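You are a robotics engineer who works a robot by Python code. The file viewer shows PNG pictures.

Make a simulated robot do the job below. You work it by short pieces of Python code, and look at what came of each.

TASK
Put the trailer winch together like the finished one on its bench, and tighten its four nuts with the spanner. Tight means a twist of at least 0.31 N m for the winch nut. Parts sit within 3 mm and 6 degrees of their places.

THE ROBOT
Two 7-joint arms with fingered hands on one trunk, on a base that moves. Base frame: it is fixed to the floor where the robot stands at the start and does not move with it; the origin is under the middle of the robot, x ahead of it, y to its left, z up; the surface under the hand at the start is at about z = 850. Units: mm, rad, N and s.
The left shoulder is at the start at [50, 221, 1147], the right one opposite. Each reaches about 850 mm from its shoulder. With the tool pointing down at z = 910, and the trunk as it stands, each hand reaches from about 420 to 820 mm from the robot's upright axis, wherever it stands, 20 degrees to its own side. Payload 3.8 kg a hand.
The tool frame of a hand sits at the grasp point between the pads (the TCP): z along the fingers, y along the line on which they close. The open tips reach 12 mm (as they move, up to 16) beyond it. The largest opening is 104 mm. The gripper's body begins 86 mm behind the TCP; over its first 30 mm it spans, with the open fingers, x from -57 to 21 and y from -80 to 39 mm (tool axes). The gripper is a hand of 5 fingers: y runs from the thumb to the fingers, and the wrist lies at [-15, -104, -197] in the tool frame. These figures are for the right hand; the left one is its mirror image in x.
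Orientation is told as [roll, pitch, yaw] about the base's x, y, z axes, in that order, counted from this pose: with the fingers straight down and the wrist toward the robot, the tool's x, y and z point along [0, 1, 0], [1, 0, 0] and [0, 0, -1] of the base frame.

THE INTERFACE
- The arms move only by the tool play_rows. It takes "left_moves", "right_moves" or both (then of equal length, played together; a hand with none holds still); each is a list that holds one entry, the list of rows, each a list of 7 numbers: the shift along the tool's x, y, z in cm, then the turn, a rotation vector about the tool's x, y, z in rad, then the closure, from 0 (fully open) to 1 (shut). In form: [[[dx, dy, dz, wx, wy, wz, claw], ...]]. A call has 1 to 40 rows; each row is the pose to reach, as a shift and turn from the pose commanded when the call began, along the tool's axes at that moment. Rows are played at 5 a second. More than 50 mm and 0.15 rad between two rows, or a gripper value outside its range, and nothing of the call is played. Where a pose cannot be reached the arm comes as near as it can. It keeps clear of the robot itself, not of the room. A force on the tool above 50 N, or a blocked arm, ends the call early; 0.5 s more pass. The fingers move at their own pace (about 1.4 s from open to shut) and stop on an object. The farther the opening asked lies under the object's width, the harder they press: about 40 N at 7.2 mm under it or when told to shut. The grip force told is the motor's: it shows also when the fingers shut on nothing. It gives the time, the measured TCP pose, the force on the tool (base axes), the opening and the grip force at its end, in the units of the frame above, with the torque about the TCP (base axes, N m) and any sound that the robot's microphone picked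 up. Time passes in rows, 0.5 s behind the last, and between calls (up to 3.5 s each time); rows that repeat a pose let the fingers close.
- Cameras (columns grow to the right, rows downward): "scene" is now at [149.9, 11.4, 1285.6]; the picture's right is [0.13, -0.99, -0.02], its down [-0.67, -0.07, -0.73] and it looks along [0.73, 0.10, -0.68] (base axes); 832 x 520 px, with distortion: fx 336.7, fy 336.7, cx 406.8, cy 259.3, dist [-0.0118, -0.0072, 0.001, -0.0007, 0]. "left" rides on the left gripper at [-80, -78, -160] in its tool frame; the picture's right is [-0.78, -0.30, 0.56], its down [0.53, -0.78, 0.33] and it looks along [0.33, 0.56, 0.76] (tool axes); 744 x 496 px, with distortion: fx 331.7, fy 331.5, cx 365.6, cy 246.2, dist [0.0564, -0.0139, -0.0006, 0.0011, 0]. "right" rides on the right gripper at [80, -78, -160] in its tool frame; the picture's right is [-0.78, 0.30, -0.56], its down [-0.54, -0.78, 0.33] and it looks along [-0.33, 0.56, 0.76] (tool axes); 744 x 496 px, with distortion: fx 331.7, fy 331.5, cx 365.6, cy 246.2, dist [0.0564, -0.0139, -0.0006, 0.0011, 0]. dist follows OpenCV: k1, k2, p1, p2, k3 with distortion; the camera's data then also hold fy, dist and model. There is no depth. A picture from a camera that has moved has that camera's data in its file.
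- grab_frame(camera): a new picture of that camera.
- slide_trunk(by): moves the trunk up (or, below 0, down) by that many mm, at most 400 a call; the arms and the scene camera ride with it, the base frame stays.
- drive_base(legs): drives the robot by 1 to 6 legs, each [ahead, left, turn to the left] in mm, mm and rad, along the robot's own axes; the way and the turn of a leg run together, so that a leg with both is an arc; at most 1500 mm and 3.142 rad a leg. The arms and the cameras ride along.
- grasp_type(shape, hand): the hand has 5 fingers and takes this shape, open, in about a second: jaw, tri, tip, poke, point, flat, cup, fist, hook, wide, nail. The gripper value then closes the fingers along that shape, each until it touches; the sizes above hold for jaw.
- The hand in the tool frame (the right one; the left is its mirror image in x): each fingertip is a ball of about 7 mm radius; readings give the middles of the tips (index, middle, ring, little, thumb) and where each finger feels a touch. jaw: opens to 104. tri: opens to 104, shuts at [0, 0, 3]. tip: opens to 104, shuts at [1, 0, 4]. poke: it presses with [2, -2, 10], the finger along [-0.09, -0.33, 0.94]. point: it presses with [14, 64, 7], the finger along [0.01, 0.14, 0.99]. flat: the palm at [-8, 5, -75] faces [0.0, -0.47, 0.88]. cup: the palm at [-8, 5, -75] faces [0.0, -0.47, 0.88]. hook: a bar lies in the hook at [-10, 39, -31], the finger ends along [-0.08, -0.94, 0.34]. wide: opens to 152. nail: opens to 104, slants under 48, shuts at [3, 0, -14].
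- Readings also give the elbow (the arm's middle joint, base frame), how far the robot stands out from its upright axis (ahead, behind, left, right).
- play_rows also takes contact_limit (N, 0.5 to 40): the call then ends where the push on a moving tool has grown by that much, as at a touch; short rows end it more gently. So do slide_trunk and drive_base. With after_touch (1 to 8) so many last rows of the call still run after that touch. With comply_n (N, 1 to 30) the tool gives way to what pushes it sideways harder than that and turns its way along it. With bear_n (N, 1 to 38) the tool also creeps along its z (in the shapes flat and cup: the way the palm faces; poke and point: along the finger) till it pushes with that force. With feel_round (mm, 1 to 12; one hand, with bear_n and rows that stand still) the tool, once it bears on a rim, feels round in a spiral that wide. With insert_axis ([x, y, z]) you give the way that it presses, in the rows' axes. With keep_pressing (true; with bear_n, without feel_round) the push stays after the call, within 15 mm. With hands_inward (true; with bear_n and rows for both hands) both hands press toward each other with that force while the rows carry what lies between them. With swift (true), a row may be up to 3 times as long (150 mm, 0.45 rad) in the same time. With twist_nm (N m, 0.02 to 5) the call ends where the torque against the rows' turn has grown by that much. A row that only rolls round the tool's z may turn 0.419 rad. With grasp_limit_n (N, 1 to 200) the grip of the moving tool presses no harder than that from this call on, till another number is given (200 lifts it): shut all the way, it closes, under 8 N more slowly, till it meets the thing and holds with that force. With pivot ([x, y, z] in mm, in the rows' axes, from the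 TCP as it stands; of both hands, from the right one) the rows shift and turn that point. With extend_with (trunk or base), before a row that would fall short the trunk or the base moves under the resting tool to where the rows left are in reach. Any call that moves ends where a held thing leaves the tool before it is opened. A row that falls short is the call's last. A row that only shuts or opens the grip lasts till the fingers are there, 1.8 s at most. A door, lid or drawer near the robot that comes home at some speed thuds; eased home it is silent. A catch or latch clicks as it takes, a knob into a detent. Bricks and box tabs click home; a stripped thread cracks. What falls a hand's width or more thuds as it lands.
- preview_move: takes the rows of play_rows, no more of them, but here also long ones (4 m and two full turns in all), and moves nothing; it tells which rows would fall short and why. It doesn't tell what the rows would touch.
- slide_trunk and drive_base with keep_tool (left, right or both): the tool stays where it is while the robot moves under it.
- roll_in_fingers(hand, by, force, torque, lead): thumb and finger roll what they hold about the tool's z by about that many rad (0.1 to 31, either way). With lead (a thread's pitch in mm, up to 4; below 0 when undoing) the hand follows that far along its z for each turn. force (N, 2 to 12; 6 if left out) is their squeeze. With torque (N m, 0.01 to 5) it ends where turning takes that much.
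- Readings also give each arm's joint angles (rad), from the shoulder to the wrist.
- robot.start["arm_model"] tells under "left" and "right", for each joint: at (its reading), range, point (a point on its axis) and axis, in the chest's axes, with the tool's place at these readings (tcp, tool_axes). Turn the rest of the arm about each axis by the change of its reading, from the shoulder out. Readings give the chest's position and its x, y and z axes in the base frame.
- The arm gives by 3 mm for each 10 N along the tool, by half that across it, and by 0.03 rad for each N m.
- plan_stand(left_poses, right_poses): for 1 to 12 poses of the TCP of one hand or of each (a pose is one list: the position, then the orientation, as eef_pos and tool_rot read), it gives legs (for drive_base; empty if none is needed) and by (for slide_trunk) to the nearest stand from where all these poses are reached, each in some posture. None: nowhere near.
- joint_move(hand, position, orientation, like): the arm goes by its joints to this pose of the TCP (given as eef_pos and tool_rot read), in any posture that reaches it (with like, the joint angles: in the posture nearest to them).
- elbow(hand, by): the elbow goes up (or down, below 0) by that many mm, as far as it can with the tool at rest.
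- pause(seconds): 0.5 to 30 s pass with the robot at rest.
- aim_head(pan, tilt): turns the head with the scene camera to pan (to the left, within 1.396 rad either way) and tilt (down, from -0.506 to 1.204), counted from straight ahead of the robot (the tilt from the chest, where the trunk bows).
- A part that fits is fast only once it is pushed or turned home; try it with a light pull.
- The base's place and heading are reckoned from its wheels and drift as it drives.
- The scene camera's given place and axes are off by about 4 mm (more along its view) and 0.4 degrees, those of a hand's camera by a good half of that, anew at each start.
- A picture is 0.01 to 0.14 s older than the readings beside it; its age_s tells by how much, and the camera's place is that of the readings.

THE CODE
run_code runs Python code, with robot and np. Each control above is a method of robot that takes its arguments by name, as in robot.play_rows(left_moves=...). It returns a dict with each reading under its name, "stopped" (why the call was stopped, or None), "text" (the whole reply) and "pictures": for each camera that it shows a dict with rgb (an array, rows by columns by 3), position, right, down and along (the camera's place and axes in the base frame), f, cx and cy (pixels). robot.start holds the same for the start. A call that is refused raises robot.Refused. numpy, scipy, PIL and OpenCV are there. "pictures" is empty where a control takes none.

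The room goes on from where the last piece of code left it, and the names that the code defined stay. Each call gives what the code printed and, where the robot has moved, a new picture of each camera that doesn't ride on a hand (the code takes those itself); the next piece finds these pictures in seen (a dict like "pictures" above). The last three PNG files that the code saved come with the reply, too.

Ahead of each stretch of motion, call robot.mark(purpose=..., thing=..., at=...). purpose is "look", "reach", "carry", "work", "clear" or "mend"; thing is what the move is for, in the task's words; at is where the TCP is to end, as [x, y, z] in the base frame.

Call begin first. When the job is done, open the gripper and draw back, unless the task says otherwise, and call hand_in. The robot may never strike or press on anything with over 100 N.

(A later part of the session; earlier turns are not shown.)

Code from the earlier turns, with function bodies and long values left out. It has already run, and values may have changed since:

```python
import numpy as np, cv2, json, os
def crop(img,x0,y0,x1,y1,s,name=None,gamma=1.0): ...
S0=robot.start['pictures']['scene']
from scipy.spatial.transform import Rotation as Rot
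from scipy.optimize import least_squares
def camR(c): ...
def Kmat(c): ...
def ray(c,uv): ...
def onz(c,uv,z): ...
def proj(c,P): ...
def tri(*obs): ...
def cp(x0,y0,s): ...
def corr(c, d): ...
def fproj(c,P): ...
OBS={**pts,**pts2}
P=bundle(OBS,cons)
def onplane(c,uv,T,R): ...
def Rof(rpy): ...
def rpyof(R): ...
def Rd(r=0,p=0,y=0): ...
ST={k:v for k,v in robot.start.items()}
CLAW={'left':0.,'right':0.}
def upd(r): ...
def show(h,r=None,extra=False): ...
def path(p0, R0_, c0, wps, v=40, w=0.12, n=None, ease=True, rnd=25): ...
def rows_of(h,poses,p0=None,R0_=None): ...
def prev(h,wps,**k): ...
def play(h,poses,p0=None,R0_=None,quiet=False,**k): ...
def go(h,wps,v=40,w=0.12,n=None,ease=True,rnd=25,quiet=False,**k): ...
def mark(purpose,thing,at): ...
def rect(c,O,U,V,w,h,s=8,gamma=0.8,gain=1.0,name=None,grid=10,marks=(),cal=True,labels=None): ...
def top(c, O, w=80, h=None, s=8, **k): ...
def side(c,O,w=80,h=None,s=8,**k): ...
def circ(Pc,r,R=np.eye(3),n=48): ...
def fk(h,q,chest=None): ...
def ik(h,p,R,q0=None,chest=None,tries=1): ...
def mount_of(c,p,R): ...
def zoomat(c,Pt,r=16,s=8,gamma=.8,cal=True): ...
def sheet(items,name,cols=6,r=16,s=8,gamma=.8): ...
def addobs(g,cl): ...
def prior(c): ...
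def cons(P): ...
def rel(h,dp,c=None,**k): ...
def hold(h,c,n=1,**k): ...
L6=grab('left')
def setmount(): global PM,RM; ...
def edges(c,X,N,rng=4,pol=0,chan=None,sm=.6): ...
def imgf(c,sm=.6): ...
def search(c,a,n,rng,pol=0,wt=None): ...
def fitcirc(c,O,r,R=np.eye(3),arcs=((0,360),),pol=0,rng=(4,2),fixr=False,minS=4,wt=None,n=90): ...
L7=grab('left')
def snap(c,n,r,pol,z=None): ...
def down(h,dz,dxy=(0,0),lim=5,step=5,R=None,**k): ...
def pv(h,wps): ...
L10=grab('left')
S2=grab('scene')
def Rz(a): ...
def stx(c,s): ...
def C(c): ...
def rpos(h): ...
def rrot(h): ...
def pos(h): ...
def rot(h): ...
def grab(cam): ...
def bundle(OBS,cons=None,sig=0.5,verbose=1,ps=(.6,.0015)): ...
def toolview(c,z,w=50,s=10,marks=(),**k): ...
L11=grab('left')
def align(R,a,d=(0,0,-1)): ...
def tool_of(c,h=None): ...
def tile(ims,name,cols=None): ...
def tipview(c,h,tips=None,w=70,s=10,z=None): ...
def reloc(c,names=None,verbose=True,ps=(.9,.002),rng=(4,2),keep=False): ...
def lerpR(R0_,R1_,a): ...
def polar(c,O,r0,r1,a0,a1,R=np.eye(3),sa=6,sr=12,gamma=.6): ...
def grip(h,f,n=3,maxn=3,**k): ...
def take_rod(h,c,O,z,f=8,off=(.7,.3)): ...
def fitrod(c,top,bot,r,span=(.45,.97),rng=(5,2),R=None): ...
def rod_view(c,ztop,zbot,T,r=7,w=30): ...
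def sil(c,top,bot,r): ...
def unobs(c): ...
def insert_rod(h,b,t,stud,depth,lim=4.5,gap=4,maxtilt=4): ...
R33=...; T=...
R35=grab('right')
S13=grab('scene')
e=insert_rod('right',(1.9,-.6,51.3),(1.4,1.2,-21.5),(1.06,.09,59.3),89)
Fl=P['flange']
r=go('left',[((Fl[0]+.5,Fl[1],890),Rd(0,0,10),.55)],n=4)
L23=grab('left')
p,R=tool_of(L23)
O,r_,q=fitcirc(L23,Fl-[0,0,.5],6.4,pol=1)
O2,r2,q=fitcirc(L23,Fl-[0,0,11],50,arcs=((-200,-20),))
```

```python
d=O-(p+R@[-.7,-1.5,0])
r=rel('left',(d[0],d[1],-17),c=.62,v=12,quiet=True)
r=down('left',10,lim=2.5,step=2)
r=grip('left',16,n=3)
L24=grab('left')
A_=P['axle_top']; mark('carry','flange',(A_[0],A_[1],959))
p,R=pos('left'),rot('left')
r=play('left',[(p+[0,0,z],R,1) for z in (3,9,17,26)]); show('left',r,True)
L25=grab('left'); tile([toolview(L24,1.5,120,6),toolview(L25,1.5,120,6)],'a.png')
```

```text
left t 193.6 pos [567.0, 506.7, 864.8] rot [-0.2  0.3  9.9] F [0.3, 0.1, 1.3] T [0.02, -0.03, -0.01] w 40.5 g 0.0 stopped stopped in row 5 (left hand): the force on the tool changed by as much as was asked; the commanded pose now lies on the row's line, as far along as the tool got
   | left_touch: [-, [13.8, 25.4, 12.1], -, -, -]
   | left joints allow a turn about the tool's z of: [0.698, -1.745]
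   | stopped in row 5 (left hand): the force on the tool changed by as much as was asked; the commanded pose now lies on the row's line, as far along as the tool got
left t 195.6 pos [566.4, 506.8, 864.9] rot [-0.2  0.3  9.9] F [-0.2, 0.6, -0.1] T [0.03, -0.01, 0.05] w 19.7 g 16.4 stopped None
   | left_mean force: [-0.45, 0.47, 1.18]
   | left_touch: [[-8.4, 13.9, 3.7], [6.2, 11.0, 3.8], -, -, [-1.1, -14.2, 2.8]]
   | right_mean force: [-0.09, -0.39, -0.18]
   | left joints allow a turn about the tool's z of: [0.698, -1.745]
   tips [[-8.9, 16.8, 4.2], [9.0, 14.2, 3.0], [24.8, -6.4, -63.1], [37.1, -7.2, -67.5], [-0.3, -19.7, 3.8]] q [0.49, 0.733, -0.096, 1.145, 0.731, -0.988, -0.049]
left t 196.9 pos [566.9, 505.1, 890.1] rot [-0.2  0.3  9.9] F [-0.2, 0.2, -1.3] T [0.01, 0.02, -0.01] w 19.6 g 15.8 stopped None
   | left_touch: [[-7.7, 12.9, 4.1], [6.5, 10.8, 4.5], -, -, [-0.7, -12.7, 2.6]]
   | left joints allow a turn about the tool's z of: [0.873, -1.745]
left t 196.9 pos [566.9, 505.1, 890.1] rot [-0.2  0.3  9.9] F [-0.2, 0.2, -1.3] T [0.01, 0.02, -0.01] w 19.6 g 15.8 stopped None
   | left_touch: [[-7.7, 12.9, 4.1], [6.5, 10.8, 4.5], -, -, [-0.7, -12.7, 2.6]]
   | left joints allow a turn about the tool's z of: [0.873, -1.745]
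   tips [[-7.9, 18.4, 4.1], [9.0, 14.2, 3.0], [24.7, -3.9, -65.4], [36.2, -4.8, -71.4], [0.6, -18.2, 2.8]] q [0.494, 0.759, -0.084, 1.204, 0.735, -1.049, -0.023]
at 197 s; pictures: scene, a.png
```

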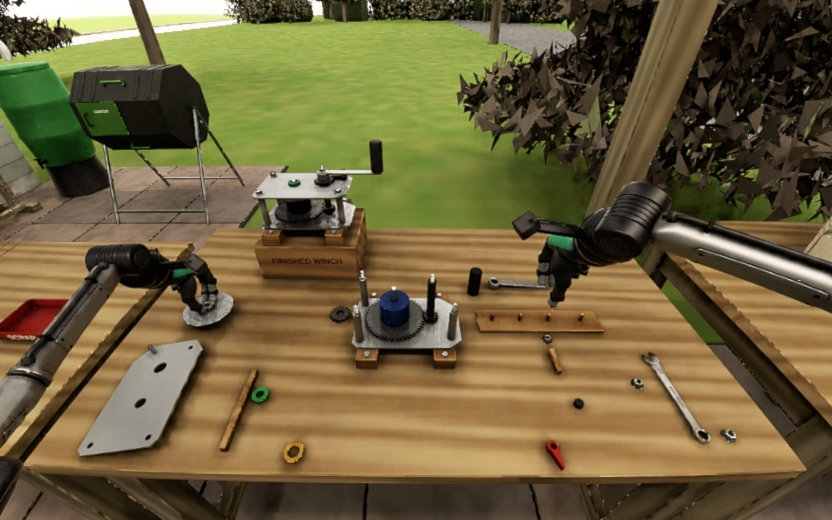

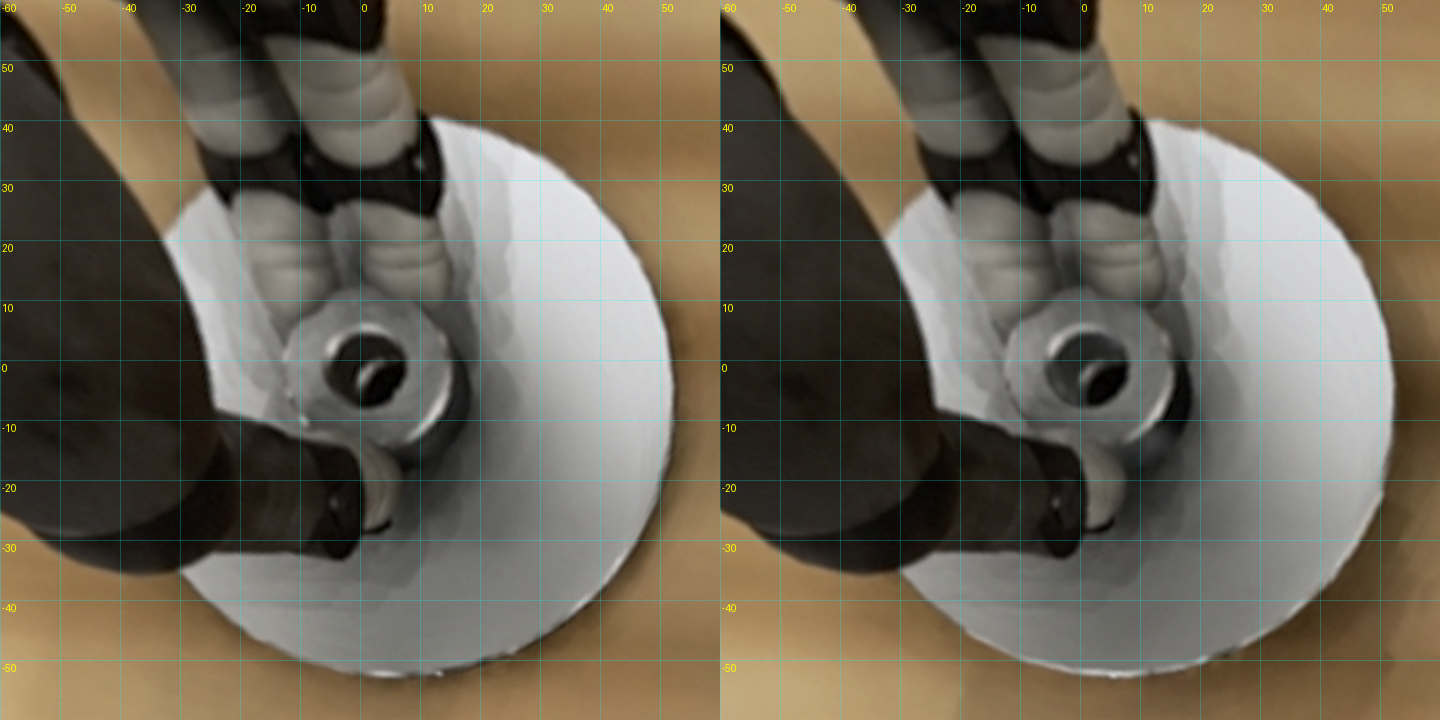

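```python
p=pos('left')
r=go('left',[(p+[-10,-20,95],Rd(0,0,6),None),((575,230,1012),Rd(0,0,-4),None),((A_[0]+1.5,A_[1]+20,1006),Rd(0,0,-10),None),((A_[0]+1.5,A_[1]+1,998),Rd(0,0,-10),None)],v=36,rnd=20); show('left',r,True)
L26=grab('left'); reloc(L26,['pin_top','FL_top','FR_top','boltFL','boltFR','boltBR'],keep=True); p,R=tool_of(L26); print('axle in tool',R.T@(A_-p))
for c in (L24,L26):
    p,R=tool_of(c)
    O,r_,q=fitcirc(c,p+R@[-.7,-1.5,2.2],6.4,R,pol=1); print(R.T@(O-p),r_,q)
    O2,r2,q=fitcirc(c,p+R@[-.7,-1.5,12.7],49.3,R,arcs=((110,300),)); print(R.T@(O2-p),r2,q)
tile([toolview(L26,2,130,5,marks=[circ(O,r_,R),circ(O2,r2,R)]),crop(L26['rgb'],0,0,744,496,1.3)],'a.png')
```

```text
left t 200.4 pos [576.7, 99.8, 997.2] rot [  0.5  -0.2 -10. ] F [0.6, 0.1, -2.9] T [0.02, -0.01, -0.02] w 19.6 g 16.1 stopped None
   | left_touch: [[-7.0, 12.3, 3.9], [5.8, 11.8, 4.5], -, -, [-1.1, -13.6, 3.4]]
   | left joints allow a turn about the tool's z of: [1.92, -1.222]
left t 200.4 pos [576.7, 99.8, 997.2] rot [  0.5  -0.2 -10. ] F [0.6, 0.1, -2.9] T [0.02, -0.01, -0.02] w 19.6 g 16.1 stopped None
   | left_touch: [[-7.0, 12.3, 3.9], [5.8, 11.8, 4.5], -, -, [-1.1, -13.6, 3.4]]
   | left joints allow a turn about the tool's z of: [1.92, -1.222]
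   tips [[-7.9, 18.4, 4.1], [9.0, 14.2, 3.0], [24.7, -3.9, -65.4], [36.2, -4.8, -71.4], [0.6, -18.2, 2.8]] q [0.771, 0.328, -0.579, 1.653, 0.403, -1.485, 0.424]
reloc [ 0.35 -0.65 -0.02] [0.02 0.06 0.05] [('pin_top', [0.1, -0.1]), ('FL_top', [0.1, -0.1]), ('FR_top', [-0.2, 0.0]), ('boltFL', [0.1, 0.3]), ('boltFR', [-0.2, 0.1]), ('boltBR', [0.3, -0.4])]
axle in tool [-0.69 -1.07 23.28]
[-0.99 -1.4   2.2 ] 6.385021024556818 (89, 72, 0.16)
[-0.9  -1.52 12.7 ] 49.580839788821095 (48, 33, 0.48)
[-1.39 -1.56  2.2 ] 6.58243526453679 (77, 62, 0.23)
[-1.4  -1.89 12.7 ] 49.320040636150516 (46, 29, 0.45)
at 200 s; pictures: scene, a.png
```

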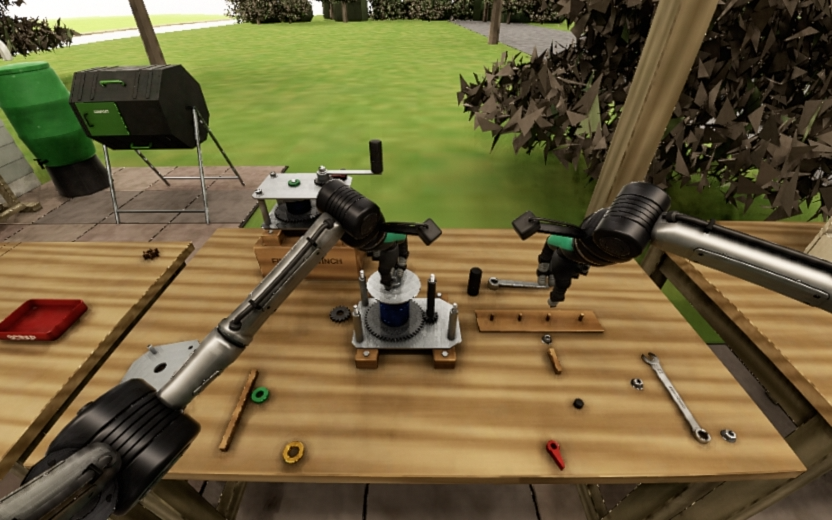

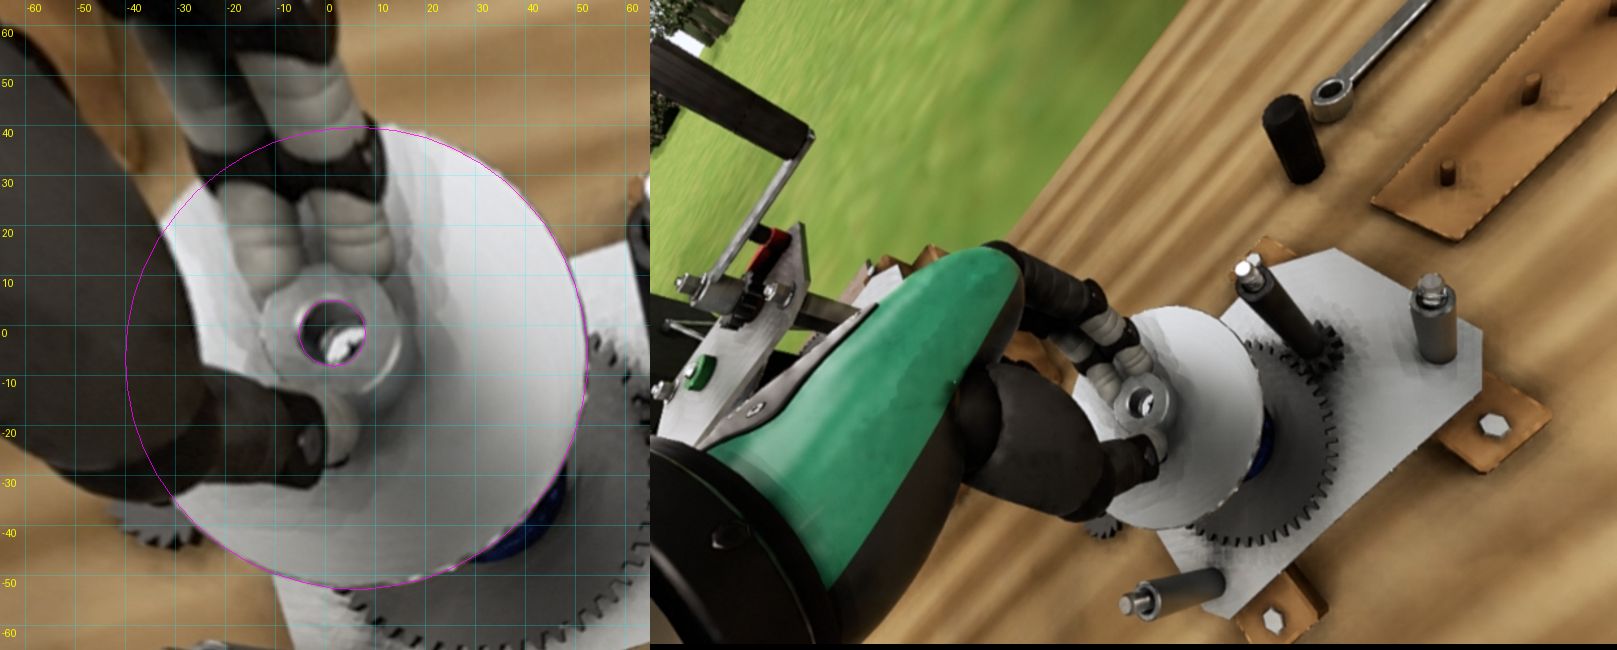

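```python
tile([top(L23,(564,503.7,863),24,s=20,grid=0,gamma=.6),toolview(L24,2,24,20,grid=0,gamma=.6),toolview(L25,2,24,20,grid=0,gamma=.6),toolview(L26,2,24,20,grid=0,gamma=.6),
 top(L10,P['flange'],24,s=20,grid=0,gamma=.6),top(L11,P['flange'],24,s=20,grid=0,gamma=.6),toolview(L6,-2,24,20,grid=0,gamma=.6),toolview(L7,-2,24,20,grid=0,gamma=.6)],'a.png',4)
```

```text
at 200 s; pictures: a.png
```

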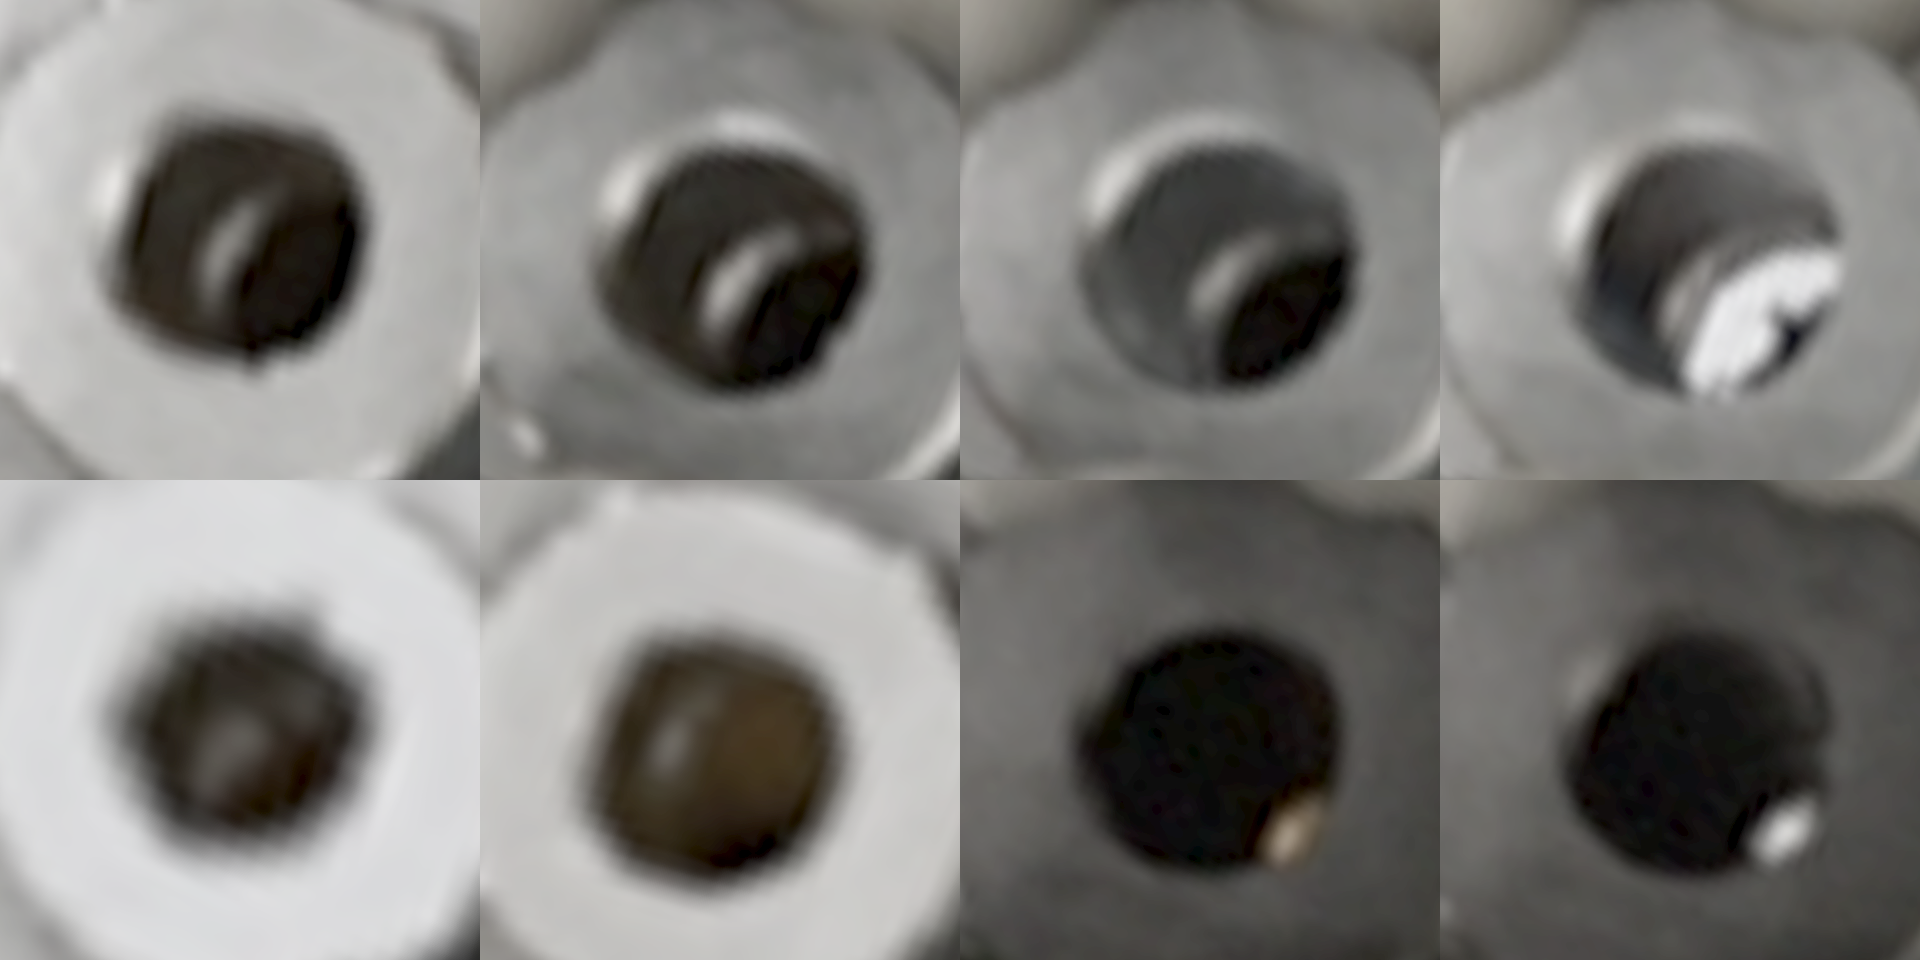

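```python
p,R=tool_of(L26); d=R@np.array([.7,.7,0])
r=down('left',42,d[:2],lim=6,step=4)
L27=grab('left'); reloc(L27,['pin_top','FL_top','FR_top','boltFL','boltFR','boltBR'],keep=True); print(tool_of(L27)[0])
crop(L27['rgb'],250,170,650,496,2.5,'a.png')
```

```text
left t 203.5 pos [578.6, 101.0, 957.4] rot [  0.3  -0.3 -10.1] F [-0.9, -0.1, -1.7] T [0.0, -0.01, 0.0] w 19.6 g 15.8 stopped stopped in row 11 (left hand): the force on the tool changed by as much as was asked; the commanded pose now lies on the row's line, as far along as the tool got
   | left_touch: [[-7.2, 13.6, 3.8], [6.3, 10.5, 3.9], -, -, [0.2, -14.4, 2.7]]
   | left joints allow a turn about the tool's z of: [1.745, -1.92]
   | stopped in row 11 (left hand): the force on the tool changed by as much as was asked; the commanded pose now lies on the row's line, as far along as the tool got
reloc [ 0.65 -0.18 -0.58] [0.03 0.03 0.1 ] [('pin_top', [-0.1, -0.2]), ('FL_top', [0.0, -0.0]), ('FR_top', [0.1, 0.1]), ('boltFR', [-0.1, 0.1])]
[578.63  99.22 958.27]
at 204 s; pictures: scene, a.png
```

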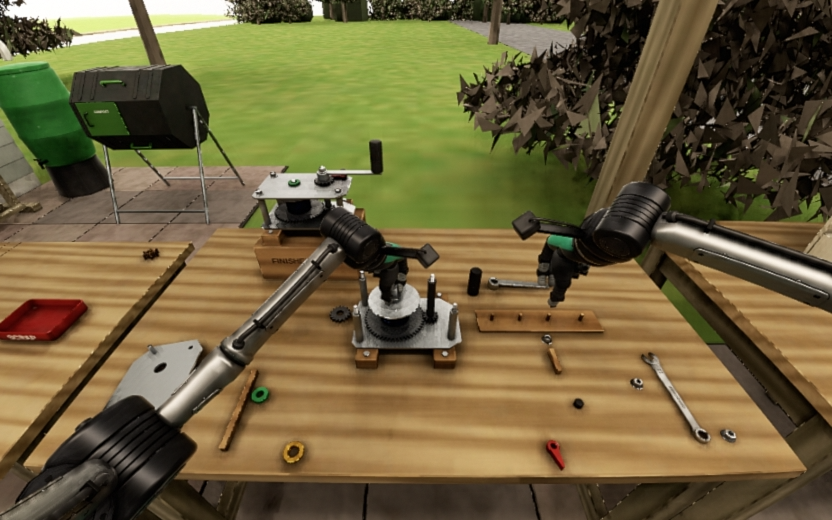

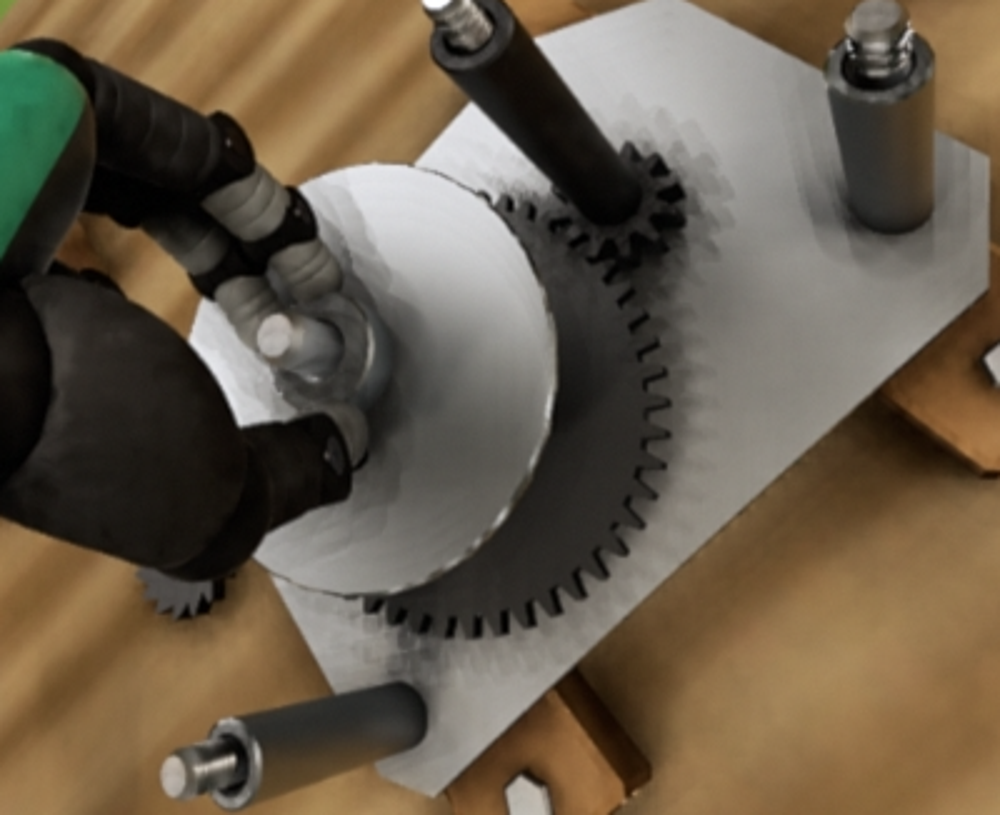

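```python
mark('clear','flange',(560,130,1040))
r=hold('left',.55,1,quiet=True); p=pos('left')
S14=grab('scene')
PC=np.array([377,507.5,850.])
for y in (60,80,103):
    print(y,pv('left',[(p+[0,0,70],Rd(0,0,-10)),((470,380,1020),Rd(0,0,y/2)),(PC+[0,0,100],Rd(0,0,y)),(PC,Rd(0,0,y))]))
    sol=[(e,q) for e,q in ik('left',PC,Rd(0,0,y),tries=8) if e<1]
    for e,q in sol[:4]: print('   ',q,fk('left',q)[2][3])
print(ST['left_joint angles'])
top(S0,(380,470,850),400,300,4,name='a.png',grid=20)
```

```text
60 every row is in reach
    [-0.2   0.52  0.33  1.91  0.06 -1.39  0.94] [ -10.82  375.68 1002.96]
    [ 0.03  0.06  0.58  1.91 -0.23 -1.35  0.47] [ 43.37 255.04 959.89]
    [ 1.28  1.55 -1.85  1.91  0.58 -1.07  1.88] [  53.64  513.43 1231.33]
    [ 1.73 -0.23  2.31  1.91  2.61  0.48  1.77] [ 312.68  177.05 1264.29]
80 every row is in reach
    [-0.07  0.48  0.25  1.84 -0.11 -1.61  1.21] [ 22.3  362.86 993.23]
    [ 0.19 -0.08  0.62  1.84 -0.58 -1.42  0.69] [ 89.48 215.33 965.04]
    [ 1.29  1.44 -1.82  1.84  0.71 -1.31  2.13] [  83.8   507.88 1222.07]
    [ 1.73 -0.28  2.31  1.84  2.07  0.24  2.62] [ 309.91  161.84 1263.99]
103 every row is in reach
    [ 0.2   0.14  0.41  1.71 -0.57 -1.72  1.23] [ 92.57 273.88 970.42]
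    [ 0.34 -0.11  0.63  1.71 -0.84 -1.56  1.04] [129.91 207.17 977.91]
    [ 1.28  1.32 -1.77  1.71  0.91 -1.51  2.39] [ 116.79  497.51 1211.53]
    [ 1.92 -0.05  2.57  1.71  2.85 -0.28  1.93] [ 309.93  222.72 1312.51]
[0.71, 0.333, -0.595, 1.62, 0.374, -1.396, 0.424]
at 206 s; pictures: scene, a.png
```

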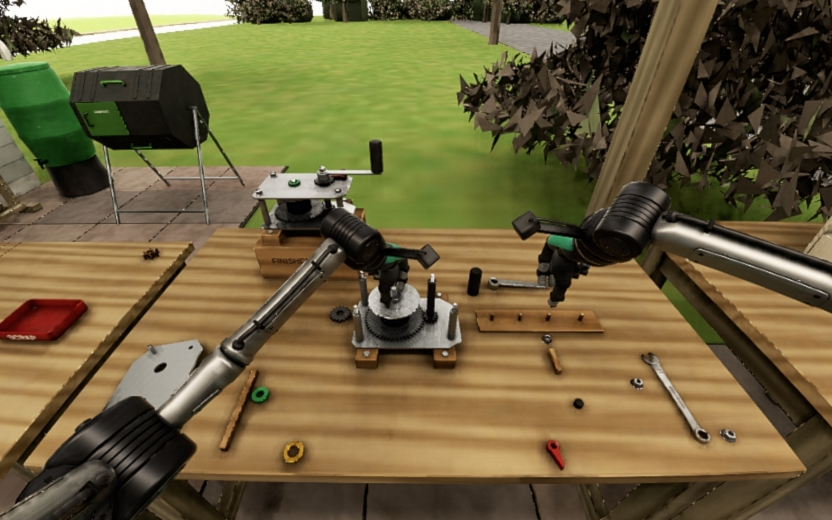

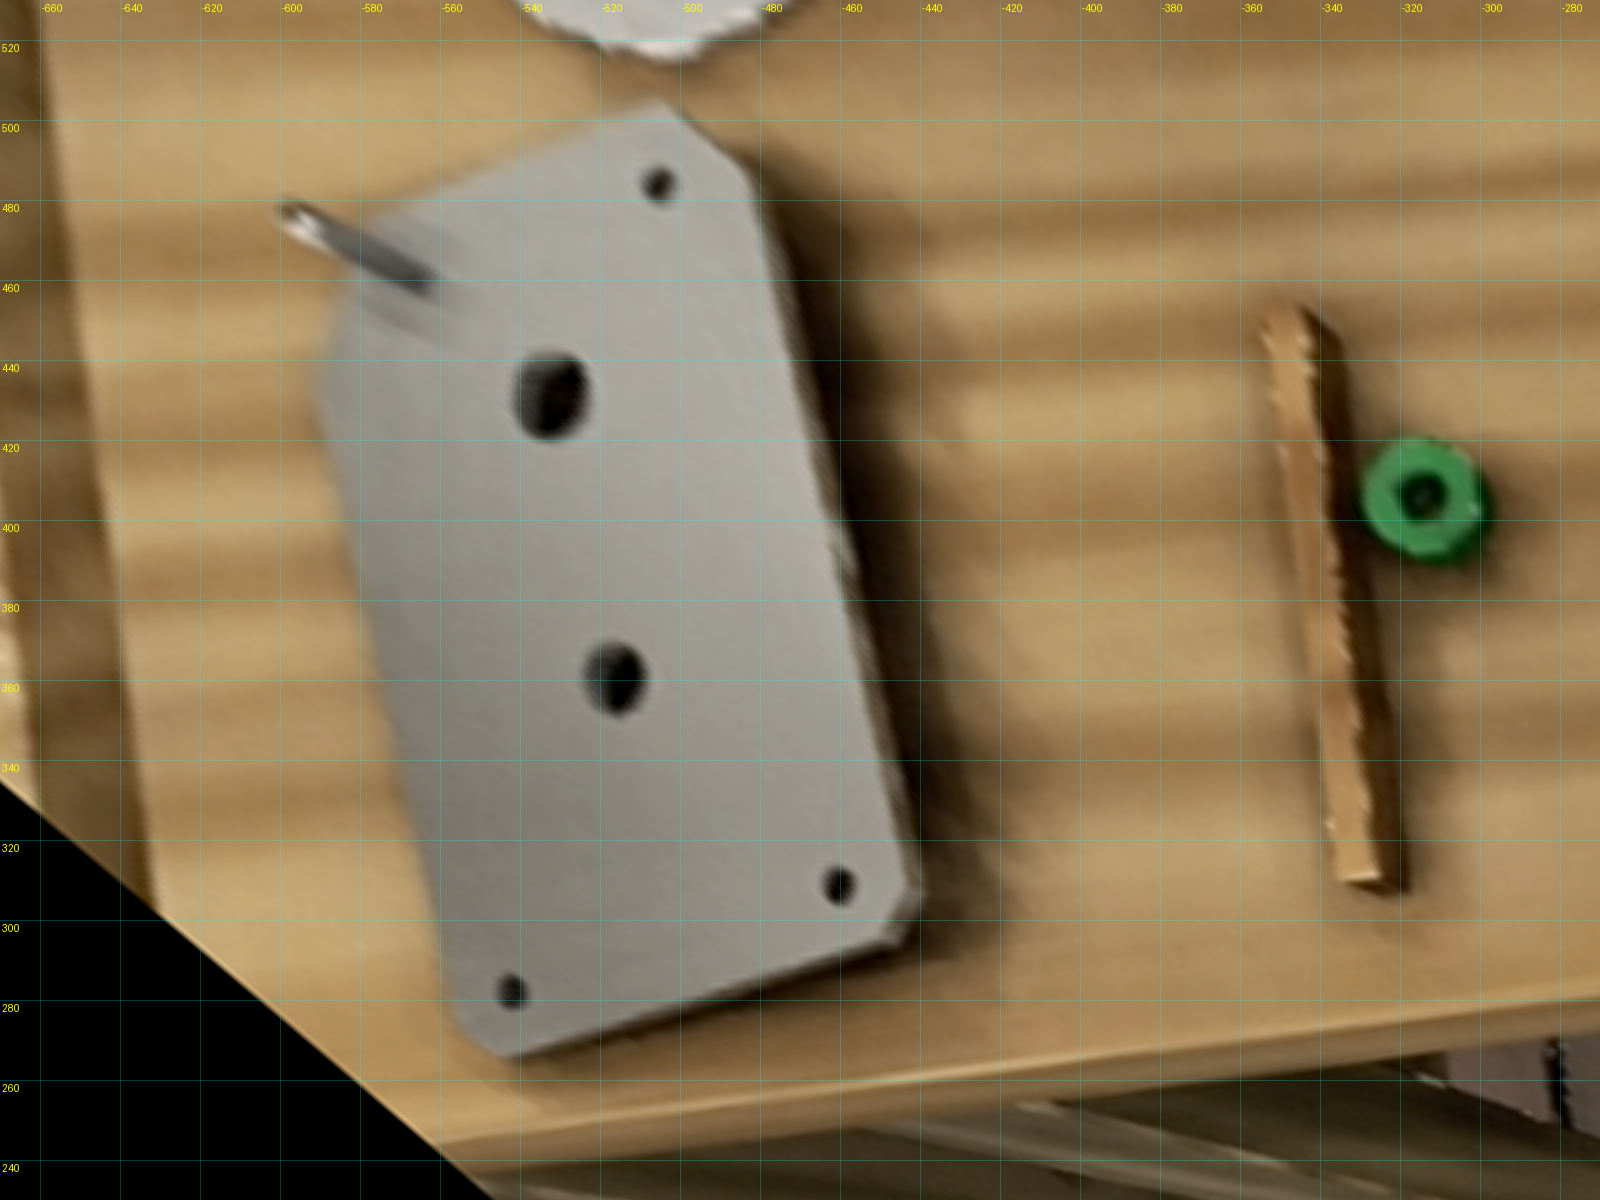

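```python
r=go('left',[(p+[0,0,45],None,None),((555,150,1035),Rd(0,0,0),.3)],v=30,rnd=12,quiet=True)
L28=grab('left')
mark('reach','top plate',(377,507,850))
r=upd(robot.grasp_type(shape='wide',hand='left')); CLAW['left']=0
r=go('left',[((460,390,1020),Rd(0,0,55),0),((385,495,950),Rd(0,0,103),0)],v=45,w=.135); show('left',r,True); print(r['left_elbow'])
L29=grab('left'); crop(L29['rgb'],0,0,744,496,2,'a.png')
```

```text
left t 211.8 pos [383.3, 495.2, 950.6] rot [ -0.1   0.1 103. ] F [-0.1, 0.6, -0.5] T [0.01, -0.01, -0.04] w 151.9 g 0.2 stopped None
   | left joints allow a turn about the tool's z of: [4.712, -1.047]
left t 211.8 pos [383.3, 495.2, 950.6] rot [ -0.1   0.1 103. ] F [-0.1, 0.6, -0.5] T [0.01, -0.01, -0.04] w 151.9 g 0.2 stopped None
   | left joints allow a turn about the tool's z of: [4.712, -1.047]
   tips [[-6.8, 82.3, -14.9], [10.9, 82.7, -14.2], [28.0, 82.9, -17.1], [45.0, 76.7, -35.5], [0.0, -84.2, -16.1]] q [0.218, 1.101, -0.204, 1.866, 0.534, -2.007, 1.988]
[77.9, 478.6, 1122.5]
at 212 s; pictures: scene, a.png
```

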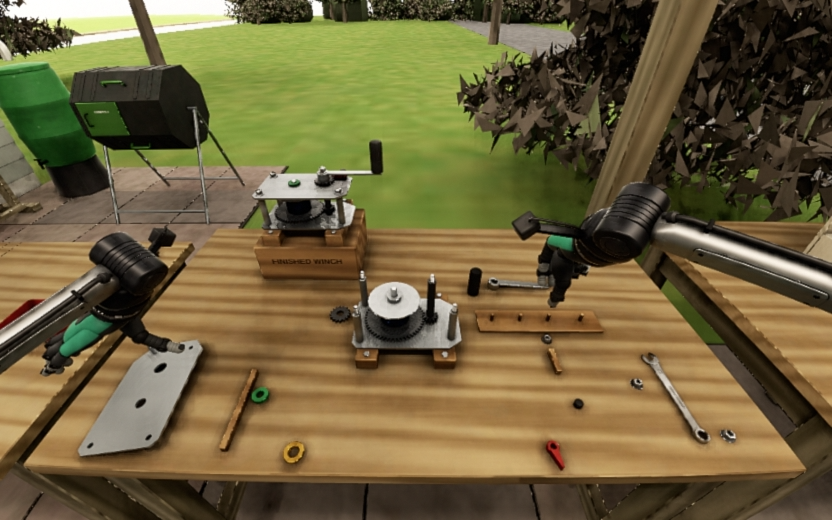

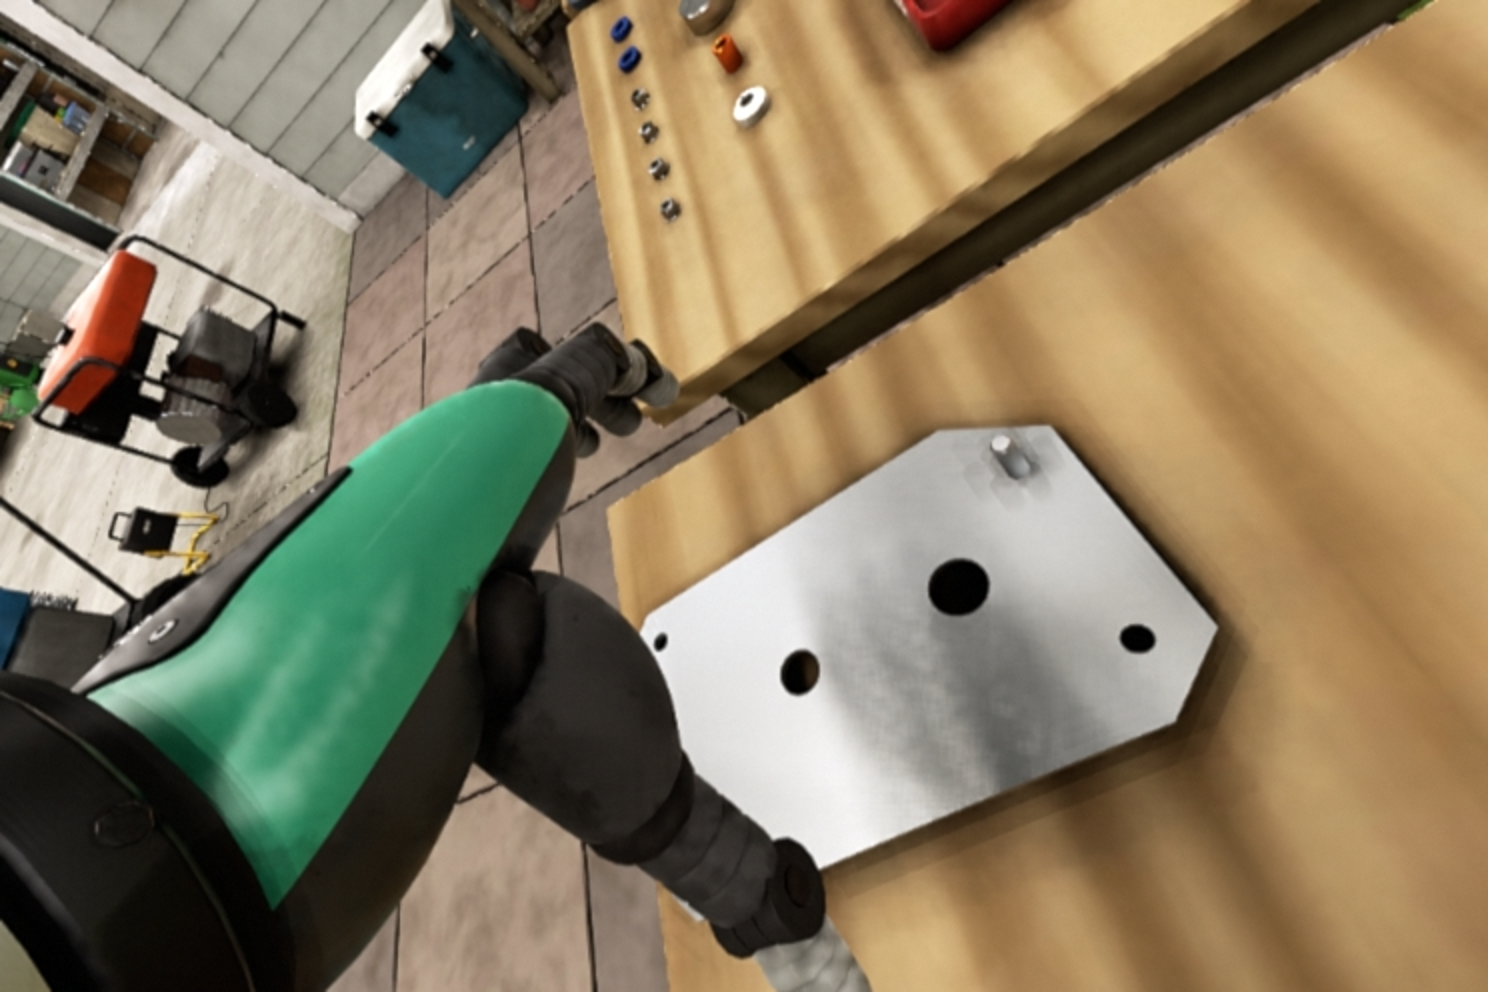

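```python
crop(L29['rgb'],280,0,420,125,7,'b.png')
mark('look','fourth nut',pos('left'))
r=upd(robot.aim_head(pan=1.15,tilt=0.55))
S15=grab('scene'); crop(S15['rgb'],0,0,832,520,2,'a.png')
```

```text
at 214 s; pictures: scene, b.png, a.png
```

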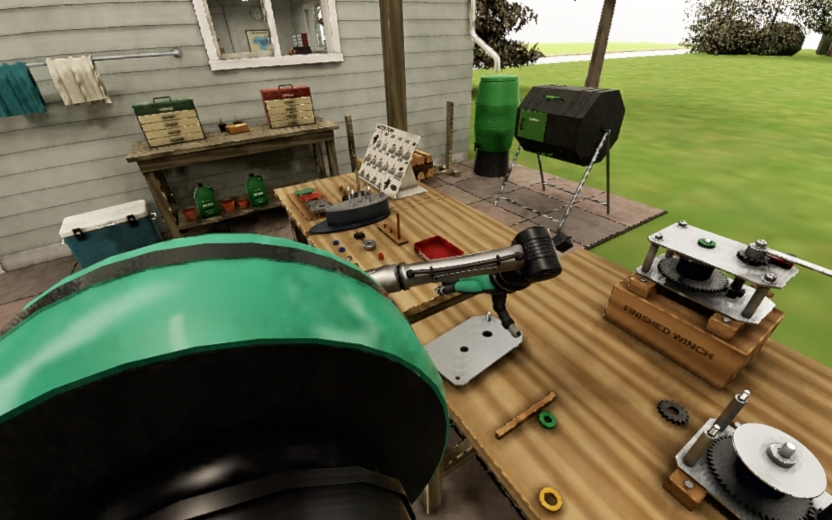

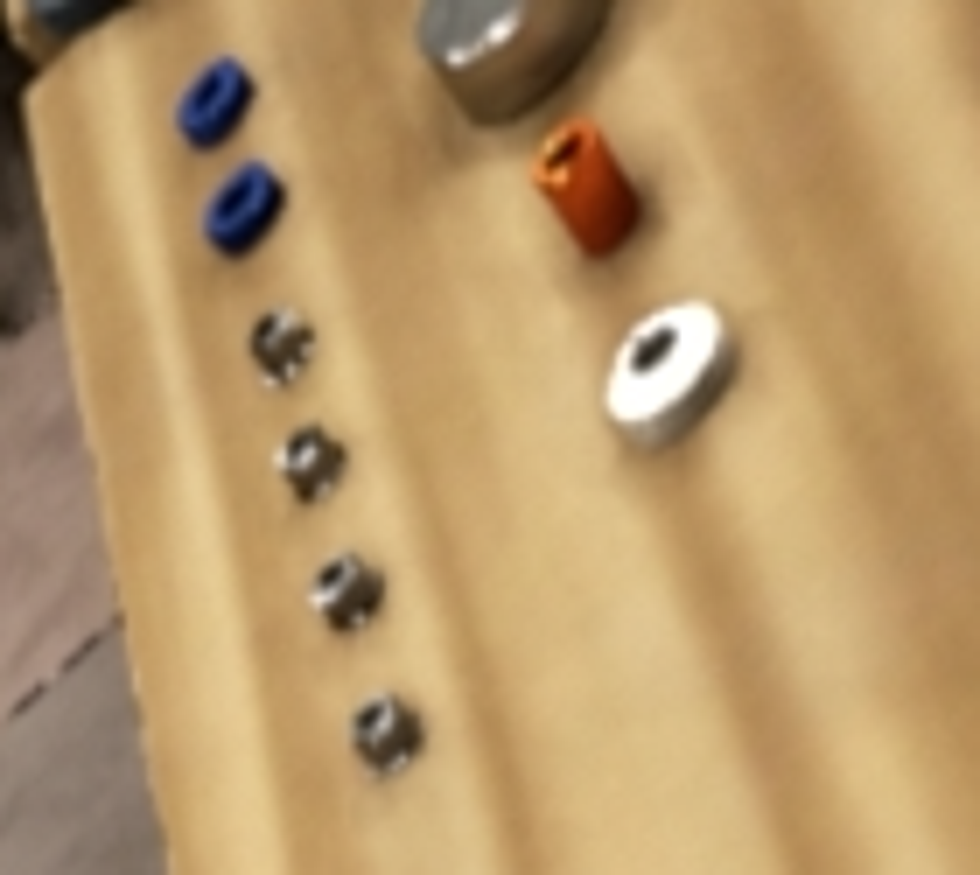

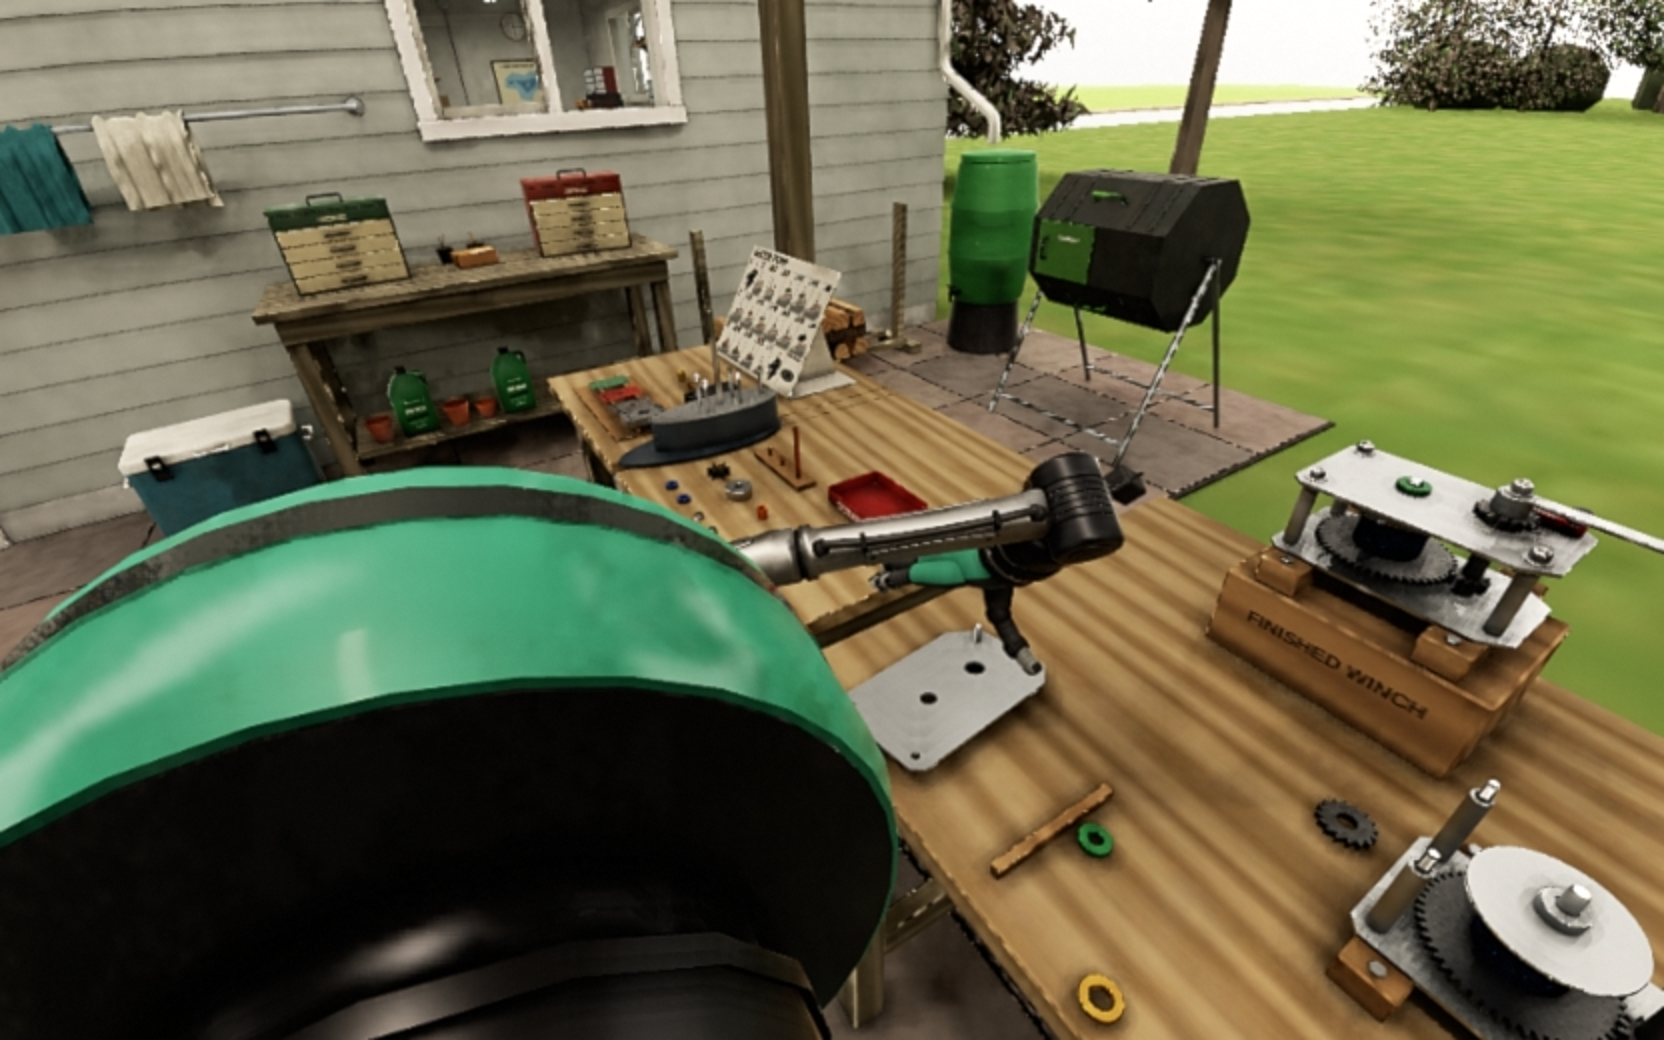

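```python
r=upd(robot.aim_head(pan=0.2,tilt=0.75))
P.update(bundle(OBS,cons,verbose=1))
A_=P['axle_top']; d=(P['BL_top']-P['FL_top'])[:2]; TH=np.arctan2(d[1],d[0]); RB=Rz(TH)
LOC={k:(RB.T@(P[k+'_top']-A_))*[1,1,0] for k in ('axle','pin','FR','FL','BL')}; print(np.degrees(TH),LOC,A_,P['pin_top'],PM)
HR={'axle':7.8,'pin':9.5,'FR':5,'FL':5,'BL':5}
Tp=np.array([356,502.6,863.]);Rp=Rot.from_euler('xyz',[.75,7.46,102.97],degrees=True).as_matrix()
def platepose(cs,Tp,Rp,holes,rng=(5,2),verbose=True,extra=None):
    for it in range(2):
        ob=[]
        for c,hs in zip(cs,holes):
            for k in hs:
                try: O,r_,q=fitcirc(c,Tp+Rp@LOC[k],HR[k],Rp,pol=1,rng=rng if it==0 else (2,1.5),n=60)
                except Exception: continue
                if q[1]>25: ob.append((c,k,fproj(C(c),O)[0],r_))
        def f(x):
            R=Rot.from_rotvec(x[3:]).as_matrix()@Rp
            r=[(fproj(C(c),Tp+x[:3]+R@LOC[k])[0]-uv)*(1 if c['cam']!='scene' else .7) for c,k,uv,_ in ob]
            return np.concatenate(r+[x[:3]*.01,x[3:]*.5]+([extra(Tp+x[:3],R)] if extra else []))
        s=least_squares(f,np.zeros(6)); Tp=Tp+s.x[:3]; Rp=Rot.from_rotvec(s.x[3:]).as_matrix()@Rp
    if verbose: print(Tp,Rot.from_matrix(Rp).as_euler('xyz',degrees=True),[(c['cam'][0],k,round(r_,1),np.round(fproj(C(c),Tp+Rp@LOC[k])[0]-uv,1).tolist()) for c,k,uv,r_ in ob])
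    return Tp,Rp
Tp,Rp=platepose([L29,L10,S0,S2],Tp,Rp,[['axle','pin','FR','BL'],['pin','FR'],list(LOC),list(LOC)])
Tp,Rp=platepose([L29,L10,S0,S2],Tp,Rp,[['axle','pin','FR','BL'],['pin','FR'],list(LOC),list(LOC)])
rect(L29,Tp+Rp@[0,-22,0],-Rp[:,1],Rp[:,0],240,170,7,labels=(22,0),name='a.png',marks=[circ(Tp+Rp@LOC[k],HR[k],Rp) for k in LOC])
```

```text
scene [ 4.82 -1.35  4.82] [ 0.24 -0.34 -0.4 ]
left [ 1.47 -0.    3.58] [ 0.03 -0.23 -0.06]
right [-1.59  0.72 -1.94] [-0.23 -0.04 -0.16]
stands {1: (array([ 0.36, -0.68]), np.float64(0.03)), 2: (array([ 0.48, -0.37]), np.float64(-0.03))}
m_nutBL [('s', None, [0.1, 1.2]), ('l', 11, [1.1, 0.1])]
7.251153638754548 {'axle': array([0., 0., 0.]), 'pin': array([  0.01, -70.94,   0.  ]), 'FR': array([ -42.01, -110.09,    0.  ]), 'FL': array([-48.18,  65.17,  -0.  ]), 'BL': array([48.07, 65.17,  0.  ])} [577.08  97.46 974.14] [ 586.05   27.08 1006.25] {'left': array([ -79.94,  -76.44, -156.46]), 'right': array([  81.5 ,  -80.11, -160.35])}
[354.55 498.12 864.05] [  0.56   7.69 103.24] [('l', 'axle', np.float64(9.1), [-0.8, -0.7]), ('l', 'pin', np.float64(11.1), [-1.1, -0.7]), ('l', 'FR', np.float64(4.4), [-1.4, -1.1]), ('l', 'BL', np.float64(4.1), [-0.3, -0.4]), ('l', 'pin', np.float64(11.1), [1.5, -1.0]), ('l', 'FR', np.float64(4.3), [1.2, -1.3]), ('s', 'axle', np.float64(8.5), [0.7, -0.2]), ('s', 'pin', np.float64(10.8), [0.9, -0.3]), ('s', 'FR', np.float64(4.0), [0.8, -0.4]), ('s', 'FL', np.float64(4.2), [0.6, -0.2]), ('s', 'BL', np.float64(4.3), [0.9, 0.0]), ('s', 'axle', np.float64(8.9), [0.8, -0.6]), ('s', 'pin', np.float64(11.0), [0.8, -0.4]), ('s', 'FR', np.float64(4.3), [0.6, -0.5]), ('s', 'FL', np.float64(4.3), [0.2, -0.3])]
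[354.54 498.12 864.05] [  0.56   7.7  103.24] [('l', 'axle', np.float64(9.0), [-0.8, -0.7]), ('l', 'pin', np.float64(11.0), [-1.1, -0.7]), ('l', 'FR', np.float64(4.4), [-1.4, -1.1]), ('l', 'BL', np.float64(4.1), [-0.3, -0.4]), ('l', 'pin', np.float64(11.0), [1.5, -1.0]), ('l', 'FR', np.float64(4.3), [1.2, -1.3]), ('s', 'axle', np.float64(8.5), [0.7, -0.2]), ('s', 'pin', np.float64(10.7), [0.9, -0.3]), ('s', 'FR', np.float64(4.0), [0.8, -0.4]), ('s', 'FL', np.float64(4.2), [0.6, -0.2]), ('s', 'BL', np.float64(4.3), [0.9, 0.0]), ('s', 'axle', np.float64(8.9), [0.8, -0.6]), ('s', 'pin', np.float64(10.9), [0.8, -0.4]), ('s', 'FR', np.float64(4.2), [0.6, -0.5]), ('s', 'FL', np.float64(4.3), [0.2, -0.3])]
at 215 s; pictures: scene, a.png
```

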